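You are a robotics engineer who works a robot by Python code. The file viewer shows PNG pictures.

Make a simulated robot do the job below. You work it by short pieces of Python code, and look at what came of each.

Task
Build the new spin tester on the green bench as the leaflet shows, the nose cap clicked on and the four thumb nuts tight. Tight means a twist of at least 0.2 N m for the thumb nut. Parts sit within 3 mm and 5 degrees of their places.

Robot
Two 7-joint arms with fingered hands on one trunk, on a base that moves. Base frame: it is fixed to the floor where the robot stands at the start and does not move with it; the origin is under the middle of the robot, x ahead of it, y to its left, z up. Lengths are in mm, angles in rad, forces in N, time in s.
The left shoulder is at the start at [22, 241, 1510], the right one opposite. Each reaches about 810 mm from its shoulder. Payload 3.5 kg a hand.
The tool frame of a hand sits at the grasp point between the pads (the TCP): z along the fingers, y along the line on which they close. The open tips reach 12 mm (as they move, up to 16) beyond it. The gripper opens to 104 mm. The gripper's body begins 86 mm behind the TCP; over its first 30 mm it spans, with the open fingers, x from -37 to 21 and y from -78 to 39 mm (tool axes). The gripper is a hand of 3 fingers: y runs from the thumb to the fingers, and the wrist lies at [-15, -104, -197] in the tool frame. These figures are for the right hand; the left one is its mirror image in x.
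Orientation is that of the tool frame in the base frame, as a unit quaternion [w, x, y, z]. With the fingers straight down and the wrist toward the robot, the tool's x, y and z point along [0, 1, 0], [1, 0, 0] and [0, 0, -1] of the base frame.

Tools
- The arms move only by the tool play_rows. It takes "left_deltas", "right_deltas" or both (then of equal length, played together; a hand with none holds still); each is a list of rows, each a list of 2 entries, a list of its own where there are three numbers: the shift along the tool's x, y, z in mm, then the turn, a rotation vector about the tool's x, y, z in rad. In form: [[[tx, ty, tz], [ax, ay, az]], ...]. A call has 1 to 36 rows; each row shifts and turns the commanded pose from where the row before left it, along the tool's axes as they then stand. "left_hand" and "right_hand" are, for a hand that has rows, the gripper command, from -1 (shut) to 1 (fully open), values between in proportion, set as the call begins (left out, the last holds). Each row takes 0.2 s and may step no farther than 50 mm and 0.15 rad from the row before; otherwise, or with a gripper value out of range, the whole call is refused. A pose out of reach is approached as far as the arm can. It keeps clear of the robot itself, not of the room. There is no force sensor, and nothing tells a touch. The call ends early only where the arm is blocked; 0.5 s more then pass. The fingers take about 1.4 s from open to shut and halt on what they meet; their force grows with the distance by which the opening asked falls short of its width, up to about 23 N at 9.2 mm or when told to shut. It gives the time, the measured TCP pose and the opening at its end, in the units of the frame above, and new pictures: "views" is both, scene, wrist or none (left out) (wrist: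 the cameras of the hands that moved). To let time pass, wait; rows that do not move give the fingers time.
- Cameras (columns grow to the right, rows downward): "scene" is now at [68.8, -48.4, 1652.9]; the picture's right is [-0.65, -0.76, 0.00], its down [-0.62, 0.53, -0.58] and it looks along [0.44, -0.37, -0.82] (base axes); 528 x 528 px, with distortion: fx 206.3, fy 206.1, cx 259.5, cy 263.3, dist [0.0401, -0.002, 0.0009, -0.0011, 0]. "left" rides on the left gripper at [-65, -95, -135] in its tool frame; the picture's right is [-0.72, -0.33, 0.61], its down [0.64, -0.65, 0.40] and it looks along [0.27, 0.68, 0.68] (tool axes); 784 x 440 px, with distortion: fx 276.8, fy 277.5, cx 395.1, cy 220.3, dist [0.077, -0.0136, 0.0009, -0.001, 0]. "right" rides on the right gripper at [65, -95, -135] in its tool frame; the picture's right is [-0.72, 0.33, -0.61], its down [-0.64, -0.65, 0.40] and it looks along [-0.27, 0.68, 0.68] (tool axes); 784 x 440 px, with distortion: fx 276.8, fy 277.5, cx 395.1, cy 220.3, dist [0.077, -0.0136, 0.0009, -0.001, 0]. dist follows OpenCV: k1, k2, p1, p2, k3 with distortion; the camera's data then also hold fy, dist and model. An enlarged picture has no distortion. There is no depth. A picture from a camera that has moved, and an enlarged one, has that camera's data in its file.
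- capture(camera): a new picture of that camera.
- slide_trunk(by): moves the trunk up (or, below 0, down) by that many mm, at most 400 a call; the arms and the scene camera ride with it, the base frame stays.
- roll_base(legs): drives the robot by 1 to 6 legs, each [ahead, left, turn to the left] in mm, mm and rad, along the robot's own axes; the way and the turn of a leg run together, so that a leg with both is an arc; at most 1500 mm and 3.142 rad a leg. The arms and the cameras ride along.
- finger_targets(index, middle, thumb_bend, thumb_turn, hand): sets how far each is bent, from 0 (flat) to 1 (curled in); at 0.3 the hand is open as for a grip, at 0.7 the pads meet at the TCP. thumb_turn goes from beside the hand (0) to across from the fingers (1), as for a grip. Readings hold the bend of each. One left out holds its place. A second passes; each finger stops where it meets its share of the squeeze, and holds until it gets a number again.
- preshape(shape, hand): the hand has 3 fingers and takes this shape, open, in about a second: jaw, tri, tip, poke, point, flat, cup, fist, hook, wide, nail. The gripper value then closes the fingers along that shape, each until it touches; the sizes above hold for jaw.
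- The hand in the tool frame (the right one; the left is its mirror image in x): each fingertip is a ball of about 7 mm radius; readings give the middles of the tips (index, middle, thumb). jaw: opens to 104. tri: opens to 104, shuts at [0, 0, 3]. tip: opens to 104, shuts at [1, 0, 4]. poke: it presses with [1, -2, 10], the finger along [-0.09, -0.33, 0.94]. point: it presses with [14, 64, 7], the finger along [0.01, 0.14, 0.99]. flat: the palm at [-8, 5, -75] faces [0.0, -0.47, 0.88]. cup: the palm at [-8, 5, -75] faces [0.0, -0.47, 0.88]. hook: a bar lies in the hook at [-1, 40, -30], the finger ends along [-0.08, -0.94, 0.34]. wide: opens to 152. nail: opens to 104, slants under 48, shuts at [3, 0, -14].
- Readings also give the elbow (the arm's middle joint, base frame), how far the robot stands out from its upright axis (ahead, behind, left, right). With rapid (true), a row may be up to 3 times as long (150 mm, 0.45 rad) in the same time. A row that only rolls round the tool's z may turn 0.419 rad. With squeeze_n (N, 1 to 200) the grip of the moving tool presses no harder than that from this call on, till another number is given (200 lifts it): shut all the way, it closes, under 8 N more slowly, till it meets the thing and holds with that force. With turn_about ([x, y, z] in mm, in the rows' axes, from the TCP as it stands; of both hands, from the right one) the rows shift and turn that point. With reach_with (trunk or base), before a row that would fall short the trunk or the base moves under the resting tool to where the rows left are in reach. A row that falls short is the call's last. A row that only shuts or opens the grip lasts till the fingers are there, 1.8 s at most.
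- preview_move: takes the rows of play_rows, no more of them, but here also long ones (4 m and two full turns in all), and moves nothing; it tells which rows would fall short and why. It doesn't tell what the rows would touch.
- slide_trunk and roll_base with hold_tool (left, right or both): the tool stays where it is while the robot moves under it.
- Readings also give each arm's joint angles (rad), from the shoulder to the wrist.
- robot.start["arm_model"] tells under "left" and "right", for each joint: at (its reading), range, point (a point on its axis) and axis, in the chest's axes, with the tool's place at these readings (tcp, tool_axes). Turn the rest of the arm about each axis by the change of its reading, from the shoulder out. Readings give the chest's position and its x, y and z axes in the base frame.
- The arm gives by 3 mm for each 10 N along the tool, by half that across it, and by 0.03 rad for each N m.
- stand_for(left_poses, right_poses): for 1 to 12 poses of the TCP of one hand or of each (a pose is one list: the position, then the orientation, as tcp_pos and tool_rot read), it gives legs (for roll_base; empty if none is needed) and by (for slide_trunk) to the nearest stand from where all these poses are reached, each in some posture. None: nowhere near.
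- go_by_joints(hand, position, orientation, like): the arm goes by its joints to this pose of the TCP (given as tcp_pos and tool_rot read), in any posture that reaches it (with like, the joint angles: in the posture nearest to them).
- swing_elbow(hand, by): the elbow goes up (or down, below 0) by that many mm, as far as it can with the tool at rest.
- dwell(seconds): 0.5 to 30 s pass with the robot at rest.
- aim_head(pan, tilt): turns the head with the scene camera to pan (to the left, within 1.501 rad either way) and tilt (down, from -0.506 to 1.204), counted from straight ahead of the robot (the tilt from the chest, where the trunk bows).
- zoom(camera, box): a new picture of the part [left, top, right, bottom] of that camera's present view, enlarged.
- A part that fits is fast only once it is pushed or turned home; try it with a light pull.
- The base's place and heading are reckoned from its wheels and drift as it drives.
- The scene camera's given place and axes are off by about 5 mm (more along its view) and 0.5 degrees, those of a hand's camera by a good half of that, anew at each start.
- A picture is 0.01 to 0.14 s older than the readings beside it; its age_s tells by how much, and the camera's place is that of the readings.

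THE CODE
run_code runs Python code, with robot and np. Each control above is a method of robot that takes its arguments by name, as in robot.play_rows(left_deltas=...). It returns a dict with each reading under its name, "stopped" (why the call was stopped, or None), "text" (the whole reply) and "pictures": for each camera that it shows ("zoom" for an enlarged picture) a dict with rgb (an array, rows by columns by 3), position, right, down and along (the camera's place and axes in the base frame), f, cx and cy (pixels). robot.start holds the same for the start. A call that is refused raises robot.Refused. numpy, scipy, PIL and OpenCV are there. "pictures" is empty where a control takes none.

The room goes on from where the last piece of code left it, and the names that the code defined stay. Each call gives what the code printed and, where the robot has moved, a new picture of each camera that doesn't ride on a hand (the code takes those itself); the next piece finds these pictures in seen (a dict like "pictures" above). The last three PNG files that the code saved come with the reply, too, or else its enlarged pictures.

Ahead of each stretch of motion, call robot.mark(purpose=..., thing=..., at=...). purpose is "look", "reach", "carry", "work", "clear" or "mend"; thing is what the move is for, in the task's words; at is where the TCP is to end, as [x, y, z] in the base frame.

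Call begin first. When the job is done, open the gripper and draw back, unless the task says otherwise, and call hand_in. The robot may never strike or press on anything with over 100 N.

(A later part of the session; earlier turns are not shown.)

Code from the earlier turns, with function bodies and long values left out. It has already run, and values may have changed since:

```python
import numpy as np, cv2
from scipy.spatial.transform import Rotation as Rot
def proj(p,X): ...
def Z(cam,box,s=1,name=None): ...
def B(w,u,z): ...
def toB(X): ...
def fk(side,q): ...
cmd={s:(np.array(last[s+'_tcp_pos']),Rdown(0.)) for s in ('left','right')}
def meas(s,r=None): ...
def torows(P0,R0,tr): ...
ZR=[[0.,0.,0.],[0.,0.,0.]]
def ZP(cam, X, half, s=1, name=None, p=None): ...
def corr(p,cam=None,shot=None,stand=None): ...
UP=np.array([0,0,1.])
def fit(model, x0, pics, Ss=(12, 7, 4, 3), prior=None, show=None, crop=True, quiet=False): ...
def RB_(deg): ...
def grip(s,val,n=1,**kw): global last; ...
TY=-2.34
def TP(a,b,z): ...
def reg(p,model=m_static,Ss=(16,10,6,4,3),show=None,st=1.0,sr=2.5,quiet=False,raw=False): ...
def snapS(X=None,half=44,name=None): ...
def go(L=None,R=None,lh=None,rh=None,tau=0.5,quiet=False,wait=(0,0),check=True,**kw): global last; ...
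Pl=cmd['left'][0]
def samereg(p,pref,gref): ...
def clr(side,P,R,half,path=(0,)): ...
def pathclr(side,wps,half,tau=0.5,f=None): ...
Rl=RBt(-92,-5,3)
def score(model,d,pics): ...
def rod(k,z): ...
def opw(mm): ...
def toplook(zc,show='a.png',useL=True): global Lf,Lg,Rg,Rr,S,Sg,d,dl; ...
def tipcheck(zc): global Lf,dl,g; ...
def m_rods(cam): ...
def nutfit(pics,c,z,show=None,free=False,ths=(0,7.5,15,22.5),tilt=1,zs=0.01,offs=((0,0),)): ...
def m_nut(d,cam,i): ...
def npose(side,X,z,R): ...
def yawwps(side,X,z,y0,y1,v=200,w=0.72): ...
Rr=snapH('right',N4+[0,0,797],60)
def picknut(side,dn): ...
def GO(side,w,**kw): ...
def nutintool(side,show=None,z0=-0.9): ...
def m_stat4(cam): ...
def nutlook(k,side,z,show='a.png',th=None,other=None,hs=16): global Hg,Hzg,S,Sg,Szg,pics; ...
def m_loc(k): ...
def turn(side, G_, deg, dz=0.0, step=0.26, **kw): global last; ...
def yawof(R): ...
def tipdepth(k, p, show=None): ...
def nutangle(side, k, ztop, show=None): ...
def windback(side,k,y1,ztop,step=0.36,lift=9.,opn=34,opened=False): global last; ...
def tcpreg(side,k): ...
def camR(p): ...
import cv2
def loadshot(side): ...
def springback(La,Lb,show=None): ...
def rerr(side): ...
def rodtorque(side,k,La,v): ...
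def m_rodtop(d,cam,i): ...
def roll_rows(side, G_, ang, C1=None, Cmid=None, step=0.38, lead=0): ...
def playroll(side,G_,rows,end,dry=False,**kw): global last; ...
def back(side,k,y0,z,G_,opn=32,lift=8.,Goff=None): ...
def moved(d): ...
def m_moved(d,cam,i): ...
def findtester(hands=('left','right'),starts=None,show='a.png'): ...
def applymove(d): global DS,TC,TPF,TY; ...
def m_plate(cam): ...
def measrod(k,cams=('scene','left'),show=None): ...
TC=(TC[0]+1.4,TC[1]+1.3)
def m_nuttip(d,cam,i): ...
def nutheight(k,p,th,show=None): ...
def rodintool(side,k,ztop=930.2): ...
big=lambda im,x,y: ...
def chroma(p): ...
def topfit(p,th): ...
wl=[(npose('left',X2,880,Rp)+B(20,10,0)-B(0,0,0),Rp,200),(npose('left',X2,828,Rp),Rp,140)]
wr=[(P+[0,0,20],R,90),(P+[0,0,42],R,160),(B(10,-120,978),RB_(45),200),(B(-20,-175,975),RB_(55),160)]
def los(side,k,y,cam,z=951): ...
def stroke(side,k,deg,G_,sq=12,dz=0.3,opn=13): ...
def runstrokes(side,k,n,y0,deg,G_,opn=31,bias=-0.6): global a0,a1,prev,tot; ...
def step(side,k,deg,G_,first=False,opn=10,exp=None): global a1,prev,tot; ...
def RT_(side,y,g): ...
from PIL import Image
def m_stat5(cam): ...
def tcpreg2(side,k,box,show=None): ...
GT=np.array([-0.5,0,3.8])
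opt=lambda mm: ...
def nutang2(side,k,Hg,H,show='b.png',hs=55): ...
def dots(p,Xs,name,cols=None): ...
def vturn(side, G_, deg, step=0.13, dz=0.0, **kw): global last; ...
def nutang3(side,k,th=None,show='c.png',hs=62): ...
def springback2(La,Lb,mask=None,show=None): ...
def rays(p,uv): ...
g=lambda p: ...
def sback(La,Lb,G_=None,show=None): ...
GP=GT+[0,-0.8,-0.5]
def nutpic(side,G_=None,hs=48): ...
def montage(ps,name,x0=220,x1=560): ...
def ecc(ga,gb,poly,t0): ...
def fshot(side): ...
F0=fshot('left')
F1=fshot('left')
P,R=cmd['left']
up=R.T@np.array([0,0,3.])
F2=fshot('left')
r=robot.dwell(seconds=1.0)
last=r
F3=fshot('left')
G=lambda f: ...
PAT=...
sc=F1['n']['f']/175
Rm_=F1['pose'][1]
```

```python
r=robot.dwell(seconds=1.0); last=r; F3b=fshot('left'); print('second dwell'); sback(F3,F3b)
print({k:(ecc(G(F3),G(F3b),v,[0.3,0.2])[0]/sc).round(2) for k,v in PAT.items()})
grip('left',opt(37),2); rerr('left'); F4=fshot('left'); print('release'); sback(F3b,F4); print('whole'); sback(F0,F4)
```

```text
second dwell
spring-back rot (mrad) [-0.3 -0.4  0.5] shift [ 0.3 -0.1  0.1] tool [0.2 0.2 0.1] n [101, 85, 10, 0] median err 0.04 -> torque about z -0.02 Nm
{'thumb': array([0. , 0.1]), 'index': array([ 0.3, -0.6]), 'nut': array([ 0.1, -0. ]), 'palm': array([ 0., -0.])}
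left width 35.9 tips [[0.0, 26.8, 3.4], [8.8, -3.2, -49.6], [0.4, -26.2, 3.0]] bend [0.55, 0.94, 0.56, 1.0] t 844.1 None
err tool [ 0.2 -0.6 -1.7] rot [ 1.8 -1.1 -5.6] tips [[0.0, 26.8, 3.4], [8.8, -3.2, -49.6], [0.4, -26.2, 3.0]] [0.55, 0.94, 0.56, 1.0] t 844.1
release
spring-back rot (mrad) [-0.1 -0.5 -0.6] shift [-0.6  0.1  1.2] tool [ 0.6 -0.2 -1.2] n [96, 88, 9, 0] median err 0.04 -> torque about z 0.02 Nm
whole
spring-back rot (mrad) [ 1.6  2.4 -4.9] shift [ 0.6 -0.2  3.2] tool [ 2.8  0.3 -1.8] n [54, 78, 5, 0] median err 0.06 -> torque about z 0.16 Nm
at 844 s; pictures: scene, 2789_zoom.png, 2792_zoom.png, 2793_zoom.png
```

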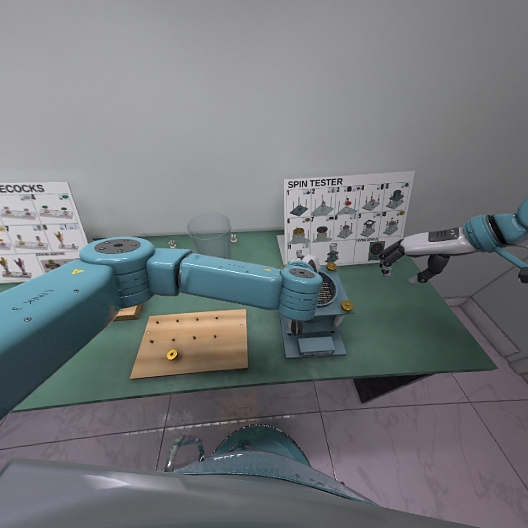

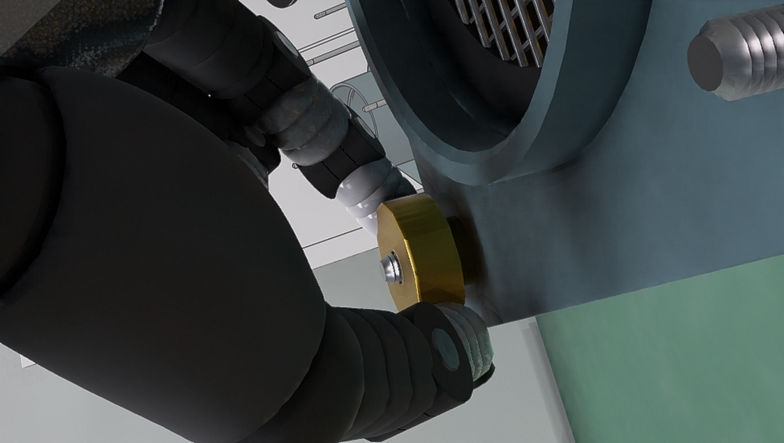

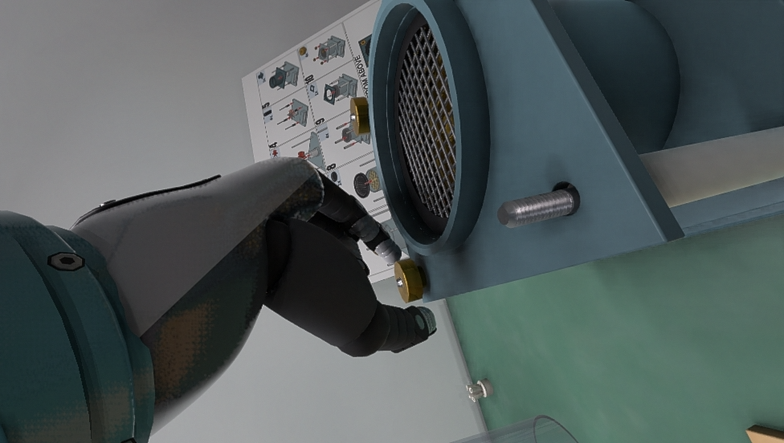

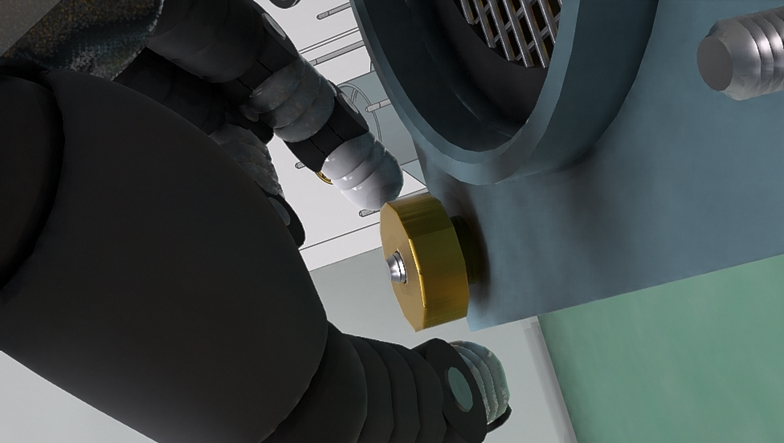

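```python
robot.mark(purpose='work',thing='far-left thumb nut',at=[float(x) for x in cmd['left'][0]-[0,0,2.6]])
vturn('left',GP,-39,step=0.14,dz=2.6)
ps=[nutpic('left')]
grip('left',opt(8),2,squeeze_n=14); rerr('left'); ps.append(nutpic('left')); Fs=[fshot('left')]
for i in range(3):
    vturn('left',GP,13,step=0.13); ps.append(nutpic('left')); Fs.append(fshot('left'))
montage(ps,'a.png',x0=230,x1=530)
```

```text
err tool [-0.6 -0.4 -1.8] rot [ 3.3  2.5 -3.5] tips [[0.0, 26.8, 3.4], [8.7, -4.0, -48.5], [0.4, -26.2, 3.0]] [0.55, 0.93, 0.56, 1.0] t 845.6
left width 17.4 tips [[-2.1, 12.3, 2.6], [9.4, -3.0, -55.8], [-0.2, -14.9, 1.8]] bend [0.66, 0.99, 0.63, 1.0] t 848.2 None
err tool [ 2.5 -1.3  0.3] rot [-0.1 -1.2 -7.7] tips [[-2.1, 12.3, 2.6], [9.4, -3.0, -55.8], [-0.2, -14.9, 1.8]] [0.66, 0.99, 0.63, 1.0] t 848.2
err tool [ 1.9 -1.7  0.9] rot [ 1.2 -2.8 -0.9] tips [[-2.1, 12.3, 2.6], [9.6, -2.1, -58.5], [-1.1, -14.2, 1.8]] [0.66, 1.0, 0.63, 1.0] t 849.1
err tool [ 2.5 -2.5  1.4] rot [ 3.4 -7.9  7.5] tips [[-0.6, 13.3, 4.4], [9.6, -2.1, -58.5], [-1.4, -13.2, 1.8]] [0.65, 1.0, 0.63, 1.0] t 850.2
err tool [ 3.3 -1.9  3. ] rot [-0.4 -6.7 10.8] tips [[-0.3, 11.7, 4.7], [9.6, -2.1, -58.5], [-1.2, -13.1, 2.8]] [0.66, 1.0, 0.65, 1.0] t 851.4
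at 851 s; pictures: scene, a.png
```

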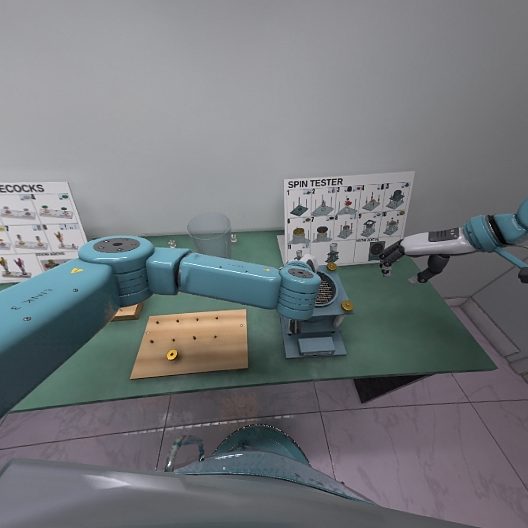

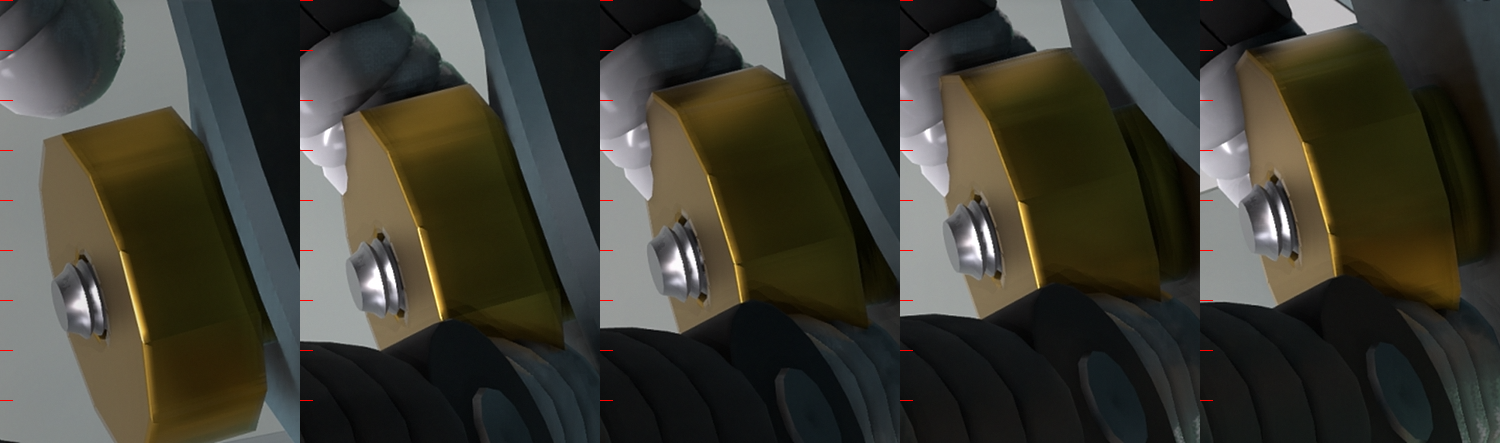

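```python
grip('left',opt(37),2); rerr('left'); F4=fshot('left'); v=sback(Fs[-1],F4); d=nutang3('left','FL')
print('rod in the hand picture:',Fs[-1]['n']['rgb'].shape)
Image.fromarray(np.hstack([f['n']['rgb'][:,170:620] for f in (Fs[0],Fs[-1],F4)])).save('a.png')
```

```text
left width 39.0 tips [[0.0, 26.9, 3.1], [9.1, -4.5, -49.2], [0.2, -27.0, 2.9]] bend [0.55, 0.93, 0.55, 1.0] t 852.9 None
err tool [-1.  -2.  -1.7] rot [ 0.   0.5 -1.9] tips [[0.0, 26.9, 3.1], [9.1, -4.5, -49.2], [0.2, -27.0, 2.9]] [0.55, 0.93, 0.55, 1.0] t 852.9
spring-back rot (mrad) [-1.9  6.3 -9. ] shift [-6.1 -2.1  0.1] tool [-4.2  0.7 -4.9] n [81, 77, 4, 0] median err 0.06 -> torque about z 0.30 Nm
0.562 {'w': 68.5, 'u': 68.4, 'z': 928.9, 'th': 17.0}
0.552 {'w': 67.6, 'u': 68.1, 'z': 929.1, 'th': -12.8}
0.552 {'w': 67.6, 'u': 68.1, 'z': 929.1, 'th': 17.2}
nut angle 17.0; top over the pinch 3.1; off the pinch 11.0 -2.1
rod in the hand picture: (443, 784, 3)
at 853 s; pictures: scene, c.png, a.png
```

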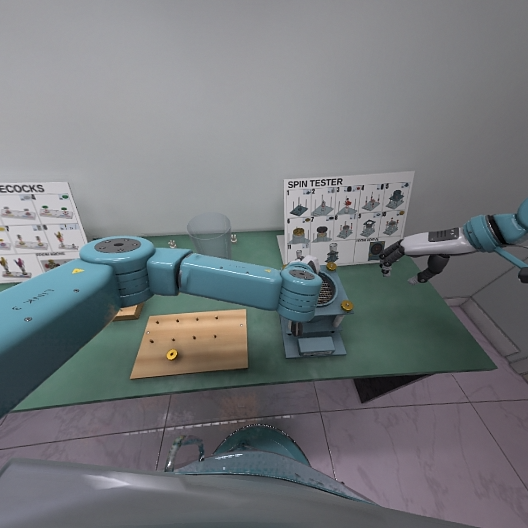

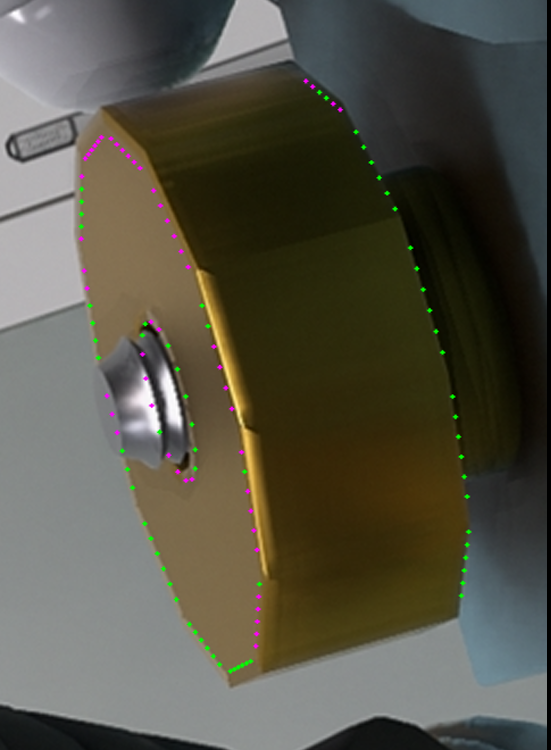

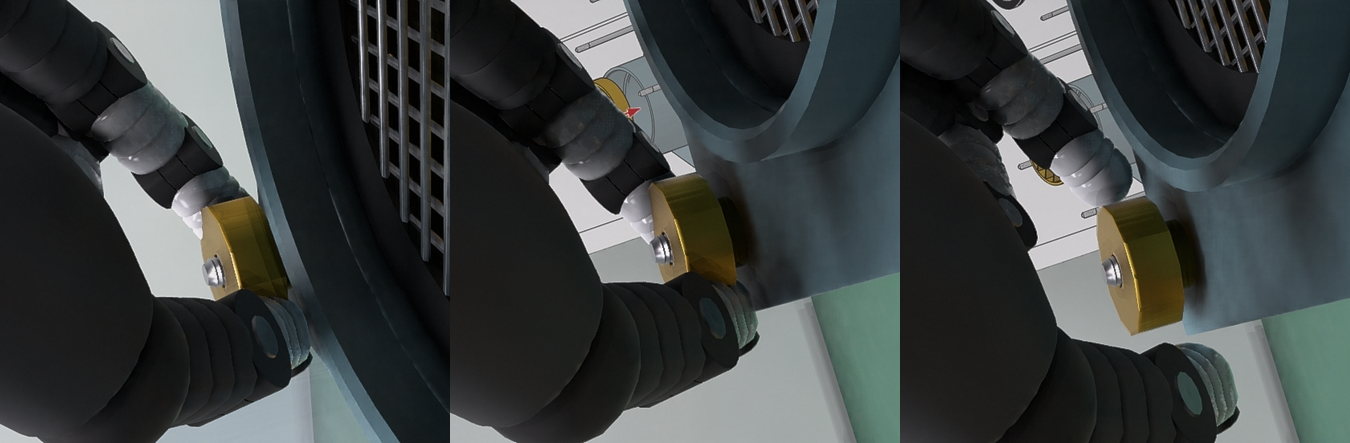

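```python
am=robot.start['arm_model']['left']; print(am)
for a,b,n in ((Fs[-1],F4,'14 N release'),(F3b,F0,'pull')):
    qa,qb=np.array(a['r']['left_joint angles']),np.array(b['r']['left_joint angles']); print(n,(1000*(qb-qa)).round(0),a['r']['chest position'],b['r']['chest position'],a['r']['left_tcp_pos'],b['r']['left_tcp_pos'])
```

```text
{'at': [0.0082, -0.00663, -1.05243, 1.65457, -0.56671, -1.34443, 1.09205], 'range': [[-1.15192, 2.96706], [-0.40143, 2.56563], [-2.56563, 2.56563], [0.03491, 2.51327], [-2.86234, 2.86234], [-2.00713, 2.00713], [-3.00197, 3.00197]], 'point': [[20.0, 173.5, 0.0], [20.0, 240.5, 0.0], [20.7, 239.9, -90.5], [36.7, 213.6, -301.3], [82.1, 134.2, -321.6], [175.4, -29.5, -303.9], [208.7, -29.5, -347.6]], 'axis': [[0.0, -1.0, 0.0], [1.0, 0.0, 0.0082], [-0.0082, 0.0066, 0.9999], [-0.8686, -0.4955, -0.0039], [-0.493, 0.865, -0.0935], [-0.7061, -0.4606, -0.5378], [-0.606, 0.0001, 0.7955]], 'slides': [False, False, False, False, False, False, False], 'tcp': [280.9, -44.6, -500.6], 'tool_axes': [[0.0001, 1.0, 0.0], [1.0, -0.0001, 0.0052], [0.0052, 0.0, -1.0]]}
14 N release [-2. -5.  0.  7.  4. -2.  2.] [148.3, -404.8, 1213.9] [147.3, -405.1, 1213.9] [563.6, -637.5, 928.9] [557.4, -638.8, 928.8]
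pull [-4. -3. -6. -5. -7. -3.  7.] [147.6, -406.2, 1212.4] [148.1, -405.4, 1214.3] [559.9, -640.0, 930.1] [558.1, -638.5, 929.1]
at 853 s; pictures: none, as the robot has not moved
```

```python
def jac(side,q,chestax):
    P,R,pts=fk(side,q); J=np.zeros((6,7)); Rc=np.array(chestax).T
    for i in range(7):
        dq=np.array(q,float); dq[i]+=1e-5; P2,R2,_=fk(side,dq)
        J[:3,i]=Rc@(P2-P)/1e-5; J[3:,i]=Rc@Rot.from_matrix(R2@R.T).as_rotvec()/1e-5
    return J
qa,qb=np.array(Fs[-1]['r']['left_joint angles']),np.array(F4['r']['left_joint angles'])
J=jac('left',qa,F4['r']['chest axes']); np.set_printoptions(precision=2,suppress=True,linewidth=160)
print(J); dx=J@(qb-qa); print('shift',dx[:3],'rot',1000*dx[3:]); print('tool axes (cols)\n',F4['pose'][1])
np.set_printoptions(precision=1)
```

```text
[[ 252.85  453.75   75.95 -336.95 -117.17 -104.32  -26.62]
 [-124.88  364.16 -141.32  -84.19   82.19 -194.52  -18.7 ]
 [ 455.47  -97.62  298.33   88.05 -171.35  -19.42  -20.34]
 [  -0.44    0.33   -0.88   -0.3     0.52   -0.43   -0.72]
 [  -0.9    -0.16    0.3     0.24    0.85    0.31    0.45]
 [   0.      0.93    0.37   -0.92    0.05   -0.85    0.53]]
shift [-5.45 -1.48 -0.49] rot [-1.39  7.99 -8.13]
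tool axes (cols)
 [[ 0.65  0.22  0.72]
 [ 0.15 -0.98  0.16]
 [ 0.74 -0.   -0.67]]
at 853 s; pictures: none, as the robot has not moved
```

```python
def RU_(side,y,g): return RT_(side,y,-g)   # index up
for k,ys in (('FR',(50,35,20,5,-10)),('NR',(15,0,-15,-30,-45))):
    for y in ys:
        R=RU_('right',y,50); P=rod(k,925.4)-R@np.array([0.5,0,3.6])
        rows=torows(*cmd['right'],[(P+[0,0,35],R),(P,R)]); t=robot.preview_move(right_deltas=rows)['text'].split('\n')
        c=clr('right',P,R,24); print(k,y,[l for l in t if 'fingertips' not in l][0][:150],[(kk,c[kk]) for kk in c if c[kk][0]<9 and k not in kk])
```

```text
FR 50 right hand would fall short: row 2 (row 2: the arm is stretched; short by 30.0 mm and 0.0 rad; the last pose is in reach with the trunk moved by -100. [('plate', (6.6, 'i3'))]
FR 35 every row is in reach [('plate', (4.2, 't3'))]
FR 20 every row is in reach [('plate', (0.5, 't3'))]
FR 5 every row is in reach [('top', (7.7, 't3')), ('plate', (-0.3, 't3'))]
FR -10 every row is in reach [('top', (2.4, 't3')), ('plate', (-0.3, 't3'))]
NR 15 every row is in reach [('mesh', (5.7, 'm3')), ('top', (-2.1, 'i3')), ('plate', (-8.7, 'm3'))]
NR 0 every row is in reach [('top', (1.4, 'i3')), ('plate', (-8.7, 'm3'))]
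NR -15 every row is in reach [('top', (6.5, 'i3')), ('plate', (-2.4, 'm3'))]
NR -30 every row is in reach [('plate', (4.0, 'm3'))]
NR -45 right hand would fall short: row 1 (row 1: joint 4 at its end (1 is at the shoulder); short by 16.0 mm and 0.209 rad; another posture of the arm reach [('plate', (6.3, 't3'))]
at 853 s; pictures: scene
```

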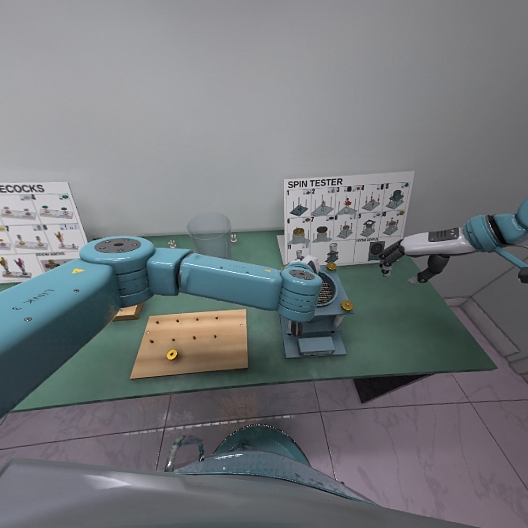

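```python
robot.mark(purpose='clear',thing='far-left thumb nut',at=[float(x) for x in B(-25,285,900)])
P,R=cmd['left']
wp=[(P+[0,0,38],R,90),(B(25,170,985),RT_('left',-50,25),220,0.7),(B(-25,285,900),RB_(-38),220,0.7)]
pathclr('left',wp,22)
go(wp,None,tau=0.4)
r=robot.preshape(shape='wide',hand='left'); r=robot.preshape(shape='tip',hand='right'); last=r
print(r['right_fingertips'],r['right_bend'])
dm=findtester(hands=())
```

```text
12 {'FL': (9.1, 't3', 0), 'FR': (65.9, 'i1', 0), 'NL': (56.3, 'cam', 0), 'NR': (89.8, 'p1', 0), 'tube': (116.3, 'm1', 9), 'duct': (26.3, 'i2', 0), 'mesh': (18.3, 'i2', 0), 'sFR': (69.2, 'i1', 0), 'sNR': (98.7, 'p1', 0), 'sFL': (10.7, 'i3', 0), 'sNL': (65.4, 'cam', 0), 'f1': (236.7, 'x', 11), 'f2': (220.7, 'x', 11), 'top': (4.7, 'i2', 0), 'cFL': (0.2, 'i3', 0), 'cFR': (59.7, 'i1', 0), 'cNL': (53.3, 'cam', 0), 'cNR': (89.7, 'p1', 0), 'plate': (1.3, 'i3', 0), 'fan': (76.8, 'i3', 0)}
11 rows: ['every row is in reach']
left P [ 539.2 -408.4  901.5] B [-26.5 285.5 901.5] err [-1.3  0.9  1.5] rot mrad [ 1.2 -3.8 -1. ] w 39.3 q [0.91, 1.05, -1.17, 2.37, 0.64, -1.16, 0.83]
t 855.5 stopped None [] chest [147.5, -405.1, 1213.3]
[[-0.7, 57.1, 2.2], [-9.1, -4.1, -44.6], [0.0, -58.7, 2.3]] [0.32, 0.91, 0.33, 0.97]
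0.87 {'dw': 0.9, 'du': 0.6, 'dth': 0.6}
at 859 s; pictures: scene, a.png
```

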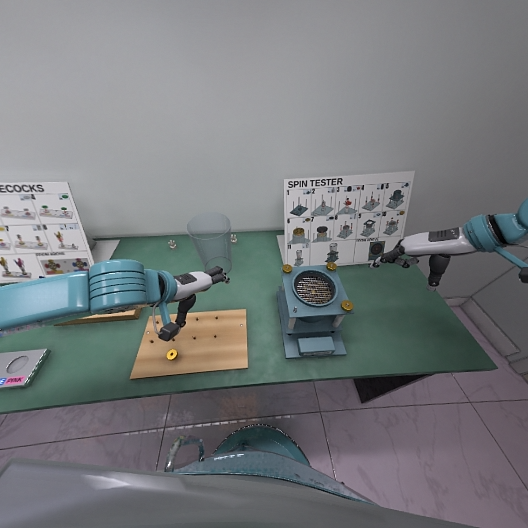

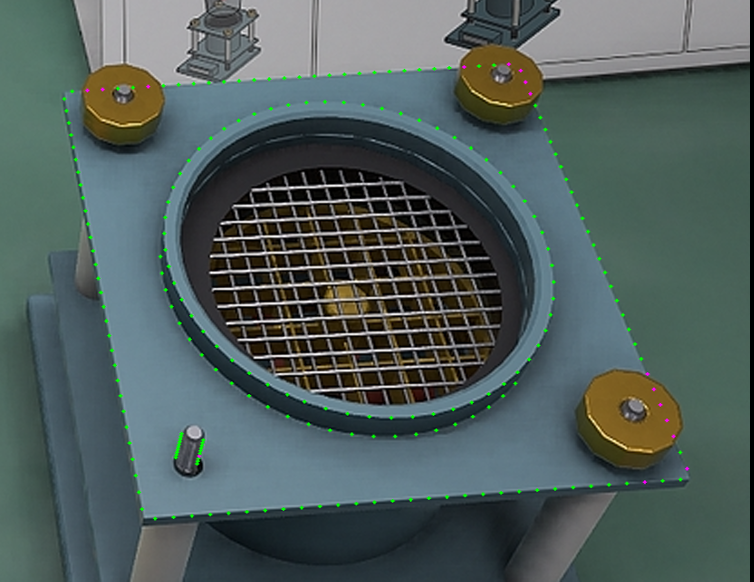

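```python
applymove(dict(dw=dm['dw']-0.3,du=dm['du']+0.25,dth=dm['dth'])); print(TC,TY)
GTR=np.array([-0.3,0,3.6])
Rr=RU_('right',35,50); Pr=rod('FR',925.6)-Rr@GTR
Rl=RB_(-40); Pl=npose('left',B(-96.5,378.8,0),828,Rl)
robot.mark(purpose='reach',thing='far-right thumb nut (right hand), last thumb nut (left hand)',at=[float(x) for x in Pr])
wl=[(B(-55,335,860),Rl,130),(Pl,Rl,90)]; wr=[(Pr+[0,0,26],Rr,120,0.6)]
pathclr('right',wr,45)
go(wl,wr,lh=opw(38),rh=opt(42),tau=0.4)
for c in ('left','right'):
    r=robot.capture(camera=c); Image.fromarray(r['pictures'][c]['rgb']).save(c+'_now.png')
```

```text
Traceback (most recent call last):
  File "code387", line 1, in <module>
    applymove(dict(dw=dm['dw']-0.3,du=dm['du']+0.25,dth=dm['dth'])); print(TC,TY)
                      ~~^^^^^^
TypeError: tuple indices must be integers or slices, not str
at 859 s; pictures: none, as the robot has not moved
```

```python
dm=[x for x in dm if isinstance(x,dict) and 'dw' in x][0]
applymove(dict(dw=dm['dw']-0.3,du=dm['du']+0.25,dth=dm['dth'])); print(TC,TY)
GTR=np.array([-0.3,0,3.6])
Rr=RU_('right',35,50); Pr=rod('FR',925.6)-Rr@GTR
Rl=RB_(-40); Pl=npose('left',B(-96.5,378.8,0),828,Rl)
robot.mark(purpose='reach',thing='far-right thumb nut (right hand), last thumb nut (left hand)',at=[float(x) for x in Pr])
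wl=[(B(-55,335,860),Rl,130),(Pl,Rl,90)]; wr=[(Pr+[0,0,26],Rr,120,0.6)]
pathclr('right',wr,45)
go(wl,wr,lh=opw(38),rh=opt(42),tau=0.4)
for c in ('left','right'):
    r=robot.capture(camera=c); Image.fromarray(r['pictures'][c]['rgb']).save(c+'_now.png')
```

```text
(np.float64(-1.911329792572013), np.float64(11.023481260571197)) 0.19762200218086146
11 {'FL': (88.9, 'i3', 10), 'FR': (18.7, 'm3', 7), 'NL': (157.4, 't3', 10), 'NR': (76.8, 't3', 8), 'tube': (249.0, 'i3', 10), 'duct': (53.1, 't3', 10), 'mesh': (45.1, 't3', 10), 'sFR': (33.6, 'm3', 7), 'sNR': (80.6, 't3', 8), 'sFL': (91.2, 'i3', 10), 'sNL': (156.4, 't3', 10), 'f1': (547.0, 'i3', 10), 'f2': (548.5, 'i3', 10), 'top': (33.0, 't3', 10), 'cFL': (80.6, 'i3', 10), 'cFR': (24.5, 'm3', 8), 'cNL': (147.7, 't3', 10), 'cNR': (69.9, 't3', 8), 'plate': (29.0, 't3', 10), 'fan': (108.5, 't3', 10)}
10 rows: ['every row is in reach']
left P [ 497.5 -301.1  827.3] B [-96.5 377.  827.3] err [ 1.2  0.3 -0.7] rot mrad [-4.6 -5.6 -3.5] w 39.2 q [0.55, 1.42, -1.26, 2.43, 0.25, -0.72, 0.95]
right P [ 527.9 -754.9  952.3] B [ 59.3 -50.4 952.3] err [-0.3  0.5 -1.8] rot mrad [2.5 1.2 3. ] w 41.0 q [1.4, 0.62, -1.52, 0.94, 2.52, -1.18, -0.51]
t 862.4 stopped None [] chest [148.7, -406.9, 1212.4]
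at 862 s; pictures: scene, left_now.png, right_now.png
```

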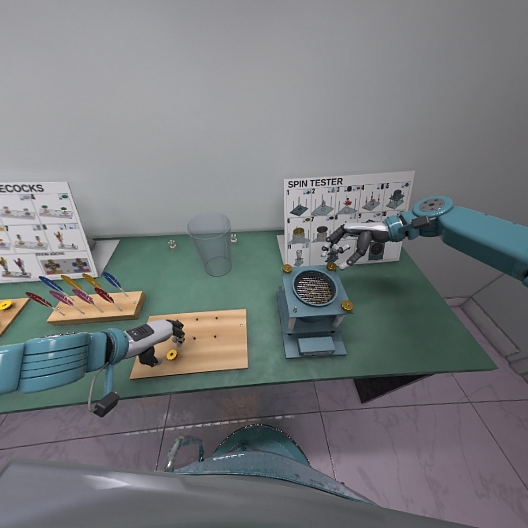

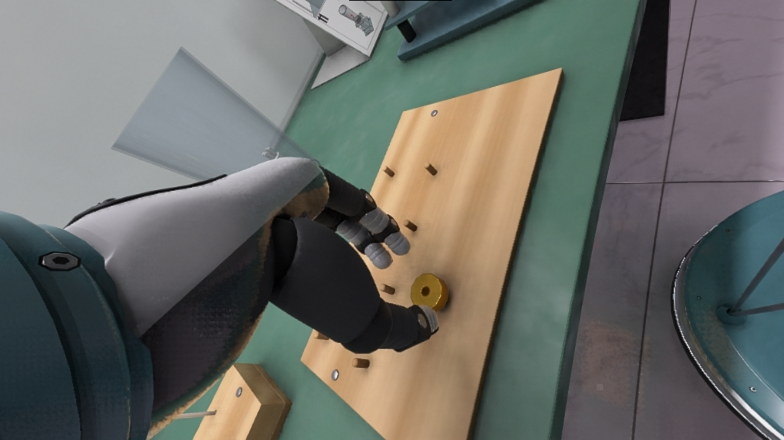

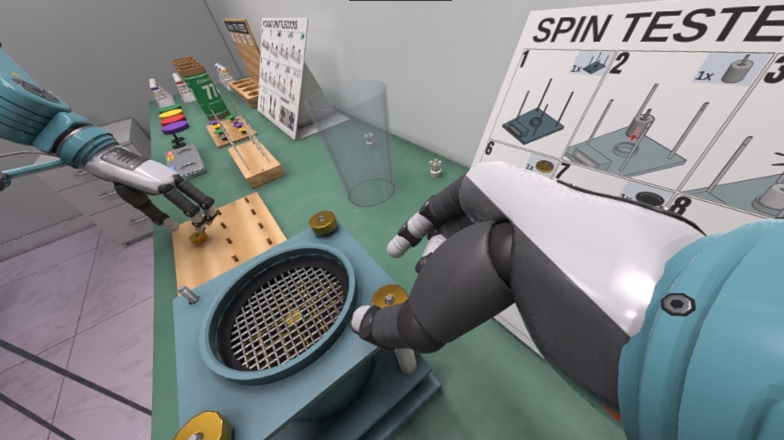

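```python
Preg,Hg,H=tcpreg2('right','FR',[150,190,450,440],show='a.png')
d=nutang2('right','FR',Hg,H,hs=45)
S=snapS(TP(0,0,910),56); Sg=reg(S,model=m_stat4,quiet=True); Szg=samereg(ZP('scene',rod('FR',940),26,2),S,Sg)
Rm_=meas('right')[1]; tips=np.array(last['right_fingertips'])
dots(Szg,[Preg+tips@Rm_.T,rod('FR',932.6)],'c.png')
```

```text
{'x': (1.07, 0.21), 'y': (-0.62, 0.11), 'z': (1.22, 0.17), 'a': (-2.43, 0.74), 'b': (-0.96, 0.75), 'c': (2.04, 0.63)} inl 198 / 296
TCP cmd [ 59.7 -50.8 954.1] meas [ 59.3 -50.4 952.3] by the plate [ 60.5 -50.9 953.4] rod [ 58.2 -48.7]
0.41 {'w': 55.7, 'u': -53.6, 'z': 935.5, 'th': -3.8}
0.322 {'w': 57.4, 'u': -49.9, 'z': 930.2, 'th': -3.3}
0.322 {'w': 57.4, 'u': -49.9, 'z': 930.2, 'th': -3.3}
nut FR: offset -2.5 -4.9 z 935.5 angle 26.2
at 862 s; pictures: a.png, b.png, c.png
```

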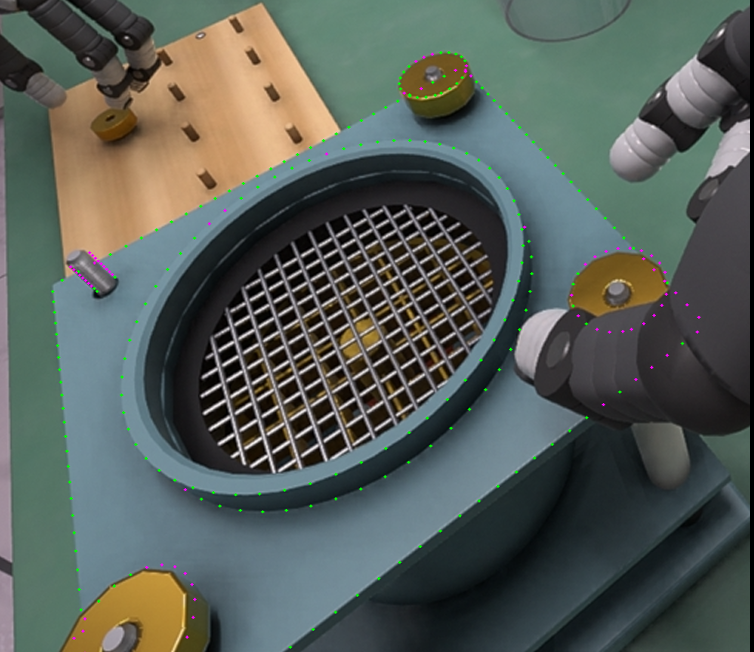

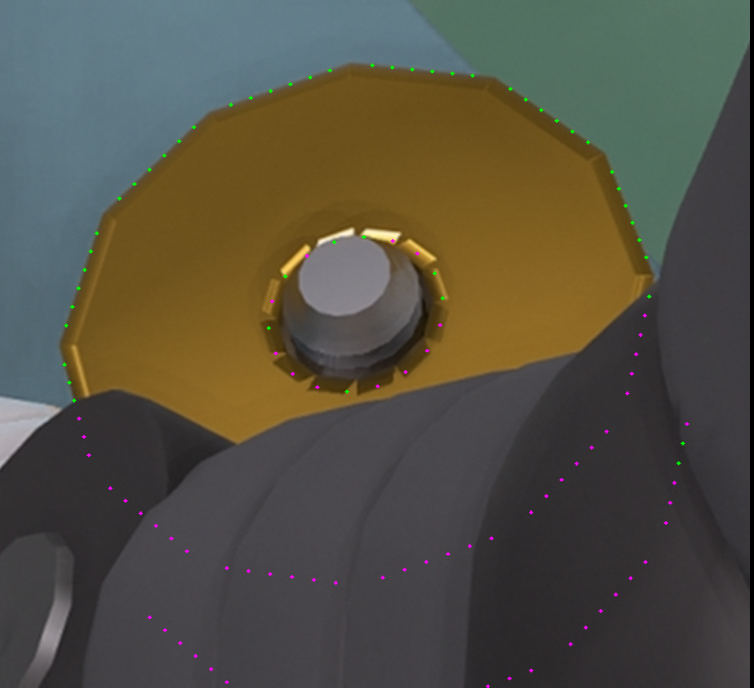

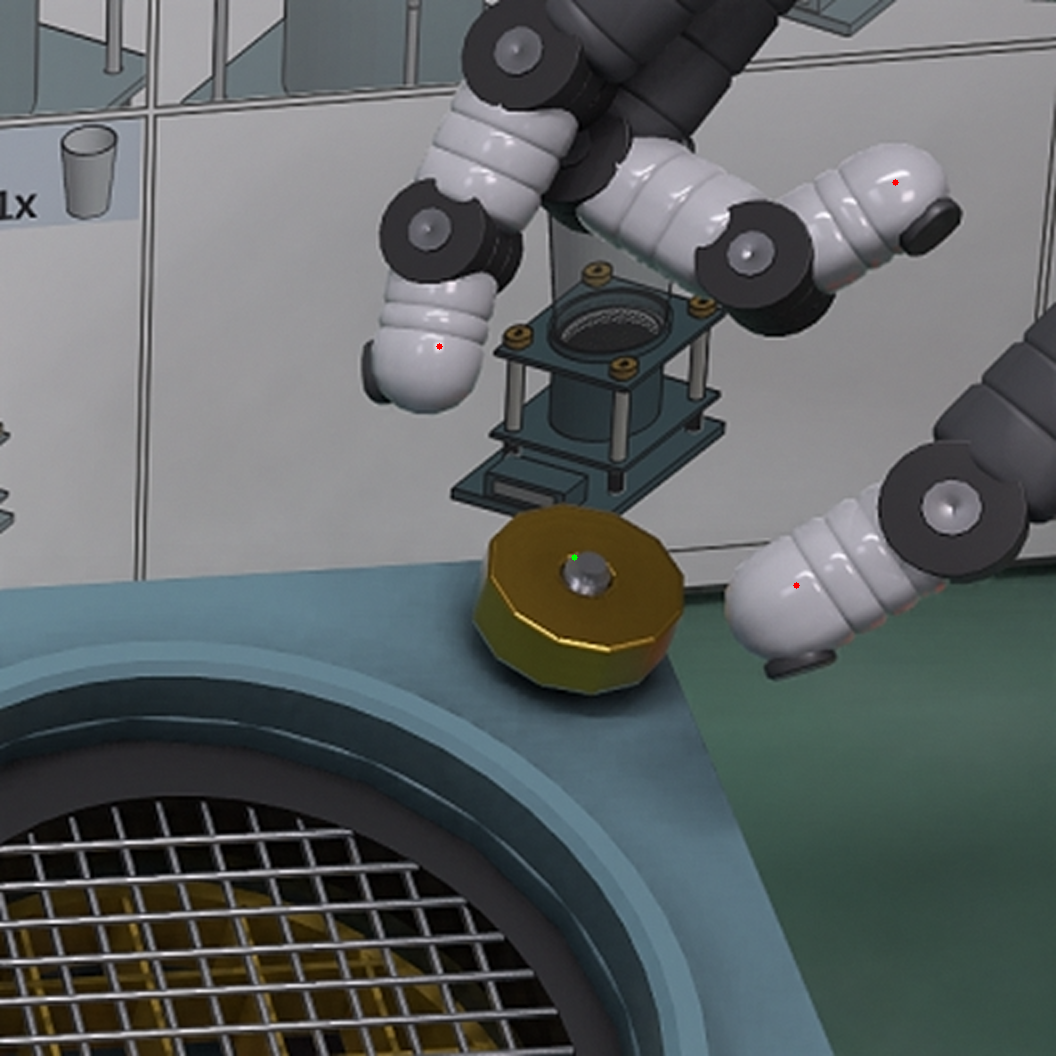

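```python
off=Preg-cmd['right'][0]; Rr=cmd['right'][1]; NP={'FR':B(57.3,-50.1,925.6)}
Pt=NP['FR']-Rr@GTR-off
go(None,[(Pt,Rr,50)],tau=0.3)
Preg,Hg,H=tcpreg2('right','FR',[150,190,450,440],show='a.png')
print('pinch centre off',(toB(Preg+meas('right')[1]@GTR)-toB(NP['FR'])).round(1))
def scenenut(k,th=None,hs=14,show='c.png'):
    p=corr(ZP('scene',rod(k,927),hs,2)); c=toB(rod(k,0))
    res=[]
    for t in ((0,6,12,18,24) if th is None else (th,)):
        for a_,b_ in ((0,0),(2,0),(-2,0),(0,2),(0,-2),(2,-2),(-2,-2)):
            m=lambda d,cam,i:m_nut(dict(d,z=930.2,tw=0,tu=0),cam,i)[:-1]
            d=fit(m,dict(w=c[0]+a_,u=c[1]+b_,th=t),[p],Ss=(30,20,12,7,4,3),quiet=True); res.append((score(m,d,[p]),d))
    s_,d=max(res,key=lambda x:x[0]); fit(m,d,[p],Ss=(3,),quiet=True,show=show)
    print('scene: nut %s angle %.1f score %.2f at %.1f %.1f'%(k,d['th']%30,s_,d['w'],d['u'])); return p,d
p0,d=scenenut('FR'); ZP('scene',rod('FR',930),24,1,'b.png');
```

```text
5 rows: ['every row is in reach']
right P [ 525.4 -755.5  929.1] B [ 57.1 -51.6 929.1] err [-0.7  0.7  0.2] rot mrad [-1.6  2.9 -2.3] w 41.1 q [1.33, 0.6, -1.46, 0.9, 2.48, -1.19, -0.54]
t 863.8 stopped None [] chest [148.2, -406.2, 1212.2]
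{'x': (0.24, 0.17), 'y': (-0.35, 0.07), 'z': (0.57, 0.14), 'a': (-3.5, 0.59), 'b': (-2.42, 0.64), 'c': (0.8, 0.52)} inl 204 / 296
TCP cmd [ 58.  -52.1 928.9] meas [ 57.1 -51.6 929.1] by the plate [ 57.8 -52.3 929.5] rod [ 58.2 -48.7]
pinch centre off [-1.  -0.1  1.4]
scene: nut FR angle 25.6 score 0.72 at 57.4 -50.9
at 864 s; pictures: scene, a.png, c.png, b.png
```

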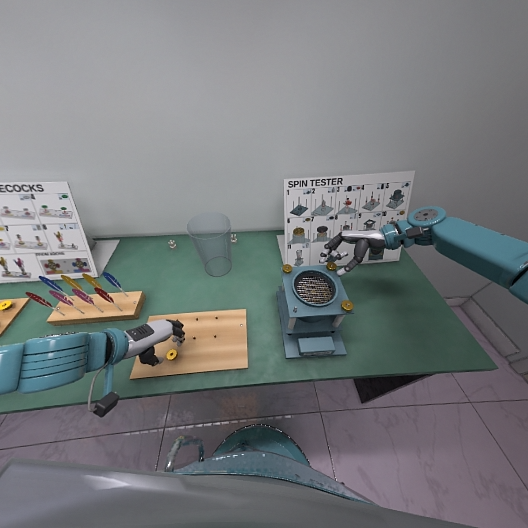

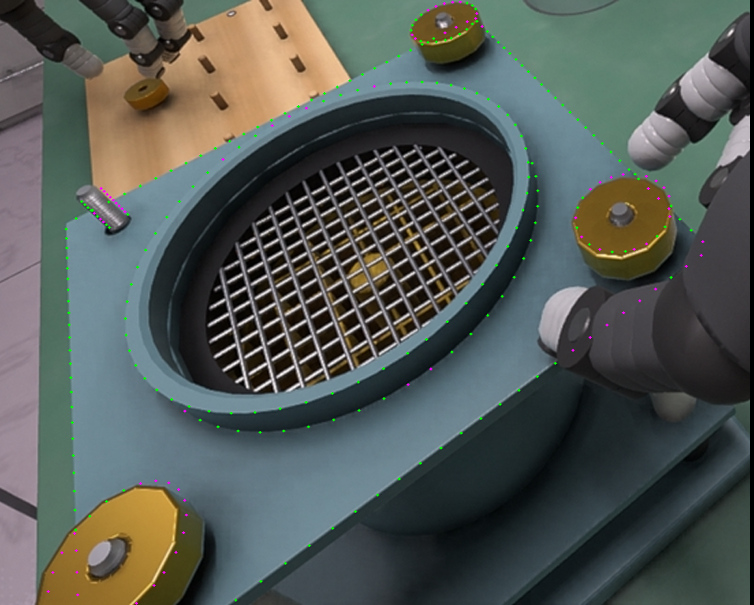

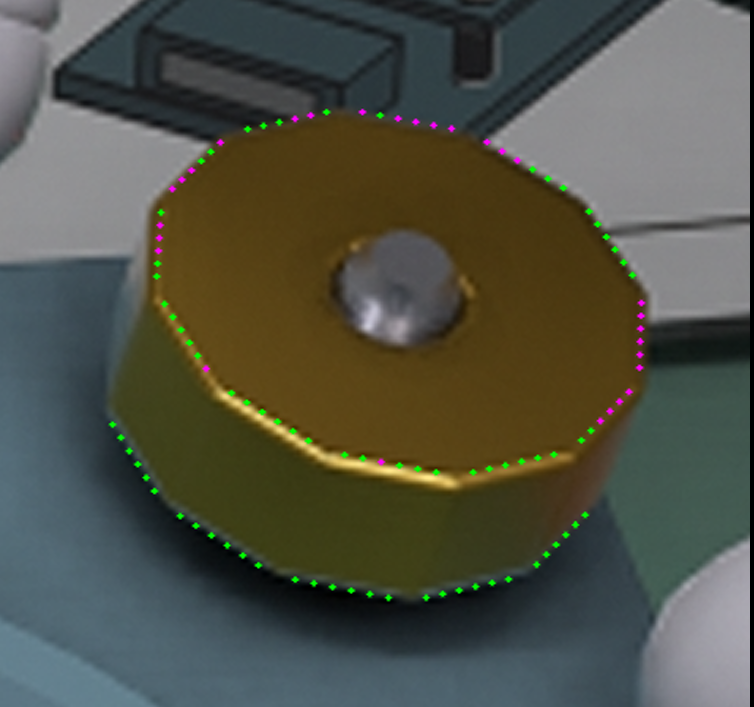

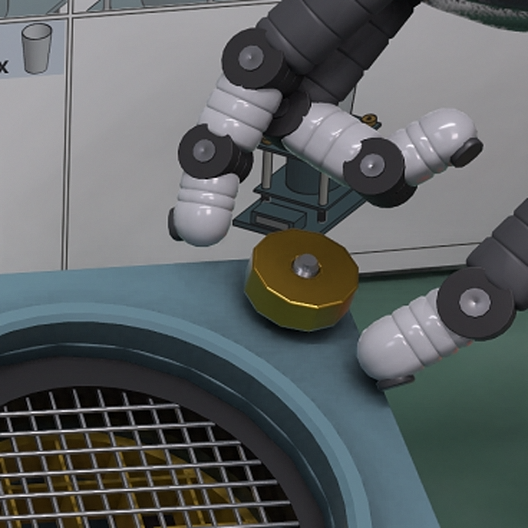

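```python
robot.mark(purpose='work',thing='far-right thumb nut',at=[float(x) for x in cmd['right'][0]])
P,R=cmd['right']; e=B(0.7,-0.4,-1.3)-B(0,0,0)
r=robot.play_rows(right_deltas=[[[float(x) for x in R.T@e],[0,0,0]],ZR],right_hand=opt(8),squeeze_n=14); last=r; cmd['right']=(P+e,R)
grip('right',opt(8),1); rerr('right')
def spic(k,hs=17): return ZP('scene',rod(k,927),hs,1)
def mont(ps,name,s=0.7): Image.fromarray(np.hstack([cv2.resize(p['rgb'],None,fx=s,fy=s,interpolation=cv2.INTER_AREA) for p in ps])).save(name)
ps=[spic('FR')]; GPR=GTR+[0,-0.8,-0.5]
for i in range(3):
    vturn('right',GPR,14,step=0.13); ps.append(spic('FR'))
    print('   '); 
mont(ps,'a.png')
p1,d=scenenut('FR')
```

```text
right width 12.5 tips [[2.2, 9.7, 4.9], [-8.0, -2.2, -56.1], [-1.0, -13.1, 2.4]] bend [0.67, 0.99, 0.64, 1.0] t 865.9 None
err tool [-1.1 -0.1 -5.8] rot [ -4.5  -2.9 -11.1] tips [[2.2, 9.7, 4.9], [-8.0, -2.2, -56.1], [-1.0, -13.1, 2.4]] [0.67, 0.99, 0.64, 1.0] t 865.9
err tool [-3.3  1.1 -6.4] rot [-5.5  1.2 -6.7] tips [[1.0, 9.8, 4.2], [-9.0, -3.3, -57.6], [-1.1, -10.6, 1.1]] [0.67, 1.0, 0.65, 1.0] t 869.2
   
err tool [-3.5 -2.9 -4. ] rot [-1.9  7.1 -1.9] tips [[2.7, 8.0, 2.9], [-7.3, -3.1, -53.7], [1.2, -8.8, 1.5]] [0.7, 0.98, 0.67, 1.0] t 871.4
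   
err tool [-2.  -1.2 -1.6] rot [ 2.9  2.9 -3.5] tips [[0.5, 10.4, 3.9], [-8.7, -4.0, -46.4], [1.0, -11.3, 1.7]] [0.67, 0.93, 0.66, 1.0] t 873.5
   
scene: nut FR angle 17.4 score 0.28 at 55.9 -49.3
at 873 s; pictures: scene, a.png, c.png
```

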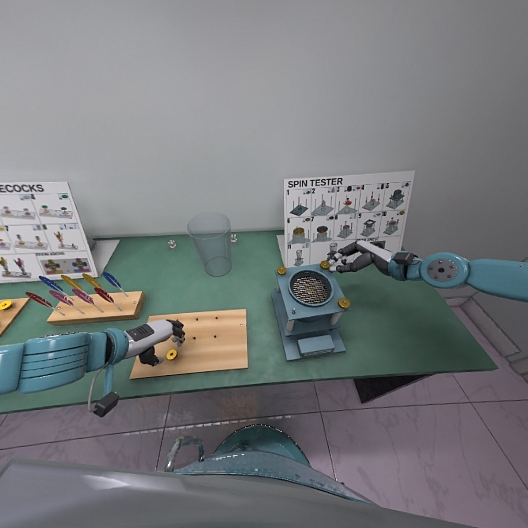

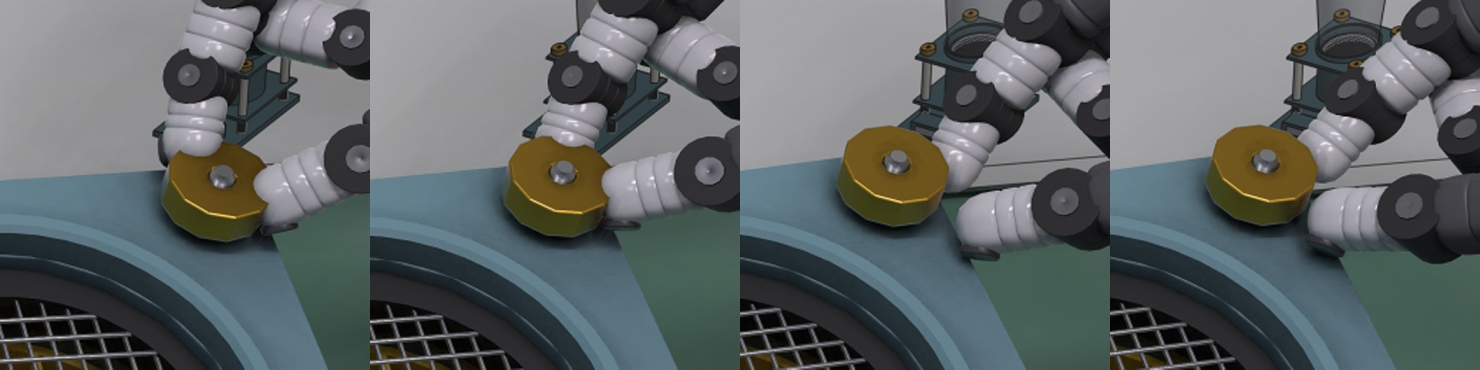

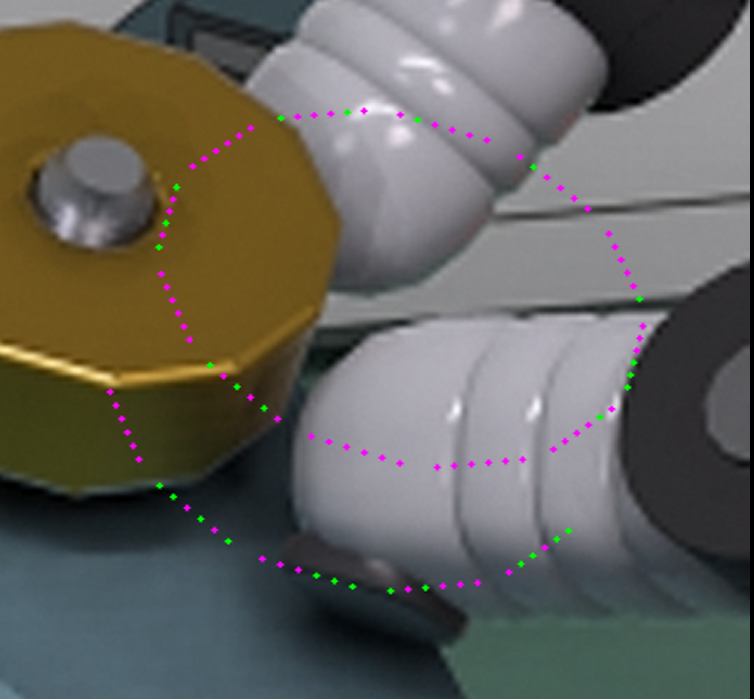

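```python
ZP('scene',TP(0,10,880),70,1,'b.png');
```

```text
at 873 s; pictures: b.png
```

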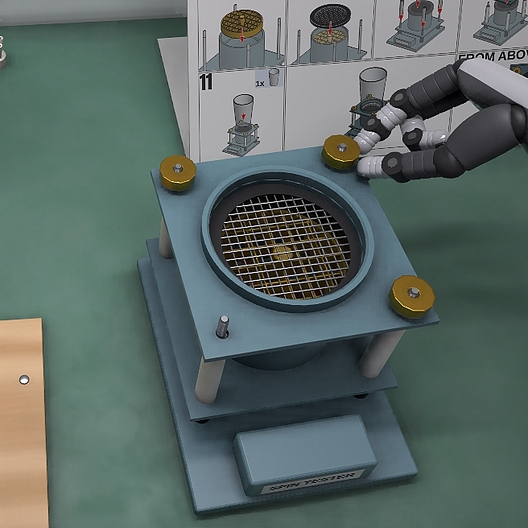

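```python
def m_moved2(d,cam,i):
    Rz,c0,t=moved(d); g=lambda X:(np.array(X)-c0)@Rz.T+c0+t; camb=(cam-c0-t)@Rz+c0
    return [g(c) for c in m_stat4(camb)]
dm,ps_=findtester(hands=(),starts=[dict(dw=a,du=b,dth=c) for a in (0,4) for b in (8,12,16) for c in (2,5)])
applymove(dict(dw=dm['dw']-0.3,du=dm['du']+0.25,dth=dm['dth'])); print(TC,TY)
dm,ps_=findtester(hands=())
for k in ('FL','NR','FR'): p1,d=scenenut(k); print(k,(np.array([d['w'],d['u']])-toB(rod(k,0))[:2]).round(1),'angle to tester %.1f'%((d['th']-TY)%30))
```

```text
0.884 {'dw': 0.8, 'du': 9.7, 'dth': 5.3}
0.884 {'dw': 0.8, 'du': 9.7, 'dth': 5.3}
0.884 {'dw': 0.8, 'du': 9.7, 'dth': 5.3}
(np.float64(-1.3832704742337019), np.float64(21.012768800111296)) 5.52468091710812
0.875 {'dw': 0.3, 'du': -0.3, 'dth': 0.0}
scene: nut FL angle 0.6 score 0.67 at 53.2 84.5
FL [ 0.7 -2. ] angle to tester 25.1
scene: nut NR angle 10.7 score 0.65 at -56.0 -45.4
NR [-0.8 -0.9] angle to tester 5.2
scene: nut FR angle 19.1 score 0.79 at 63.4 -35.2
FR [-0.6 -2.3] angle to tester 13.6
at 873 s; pictures: a.png, c.png
```

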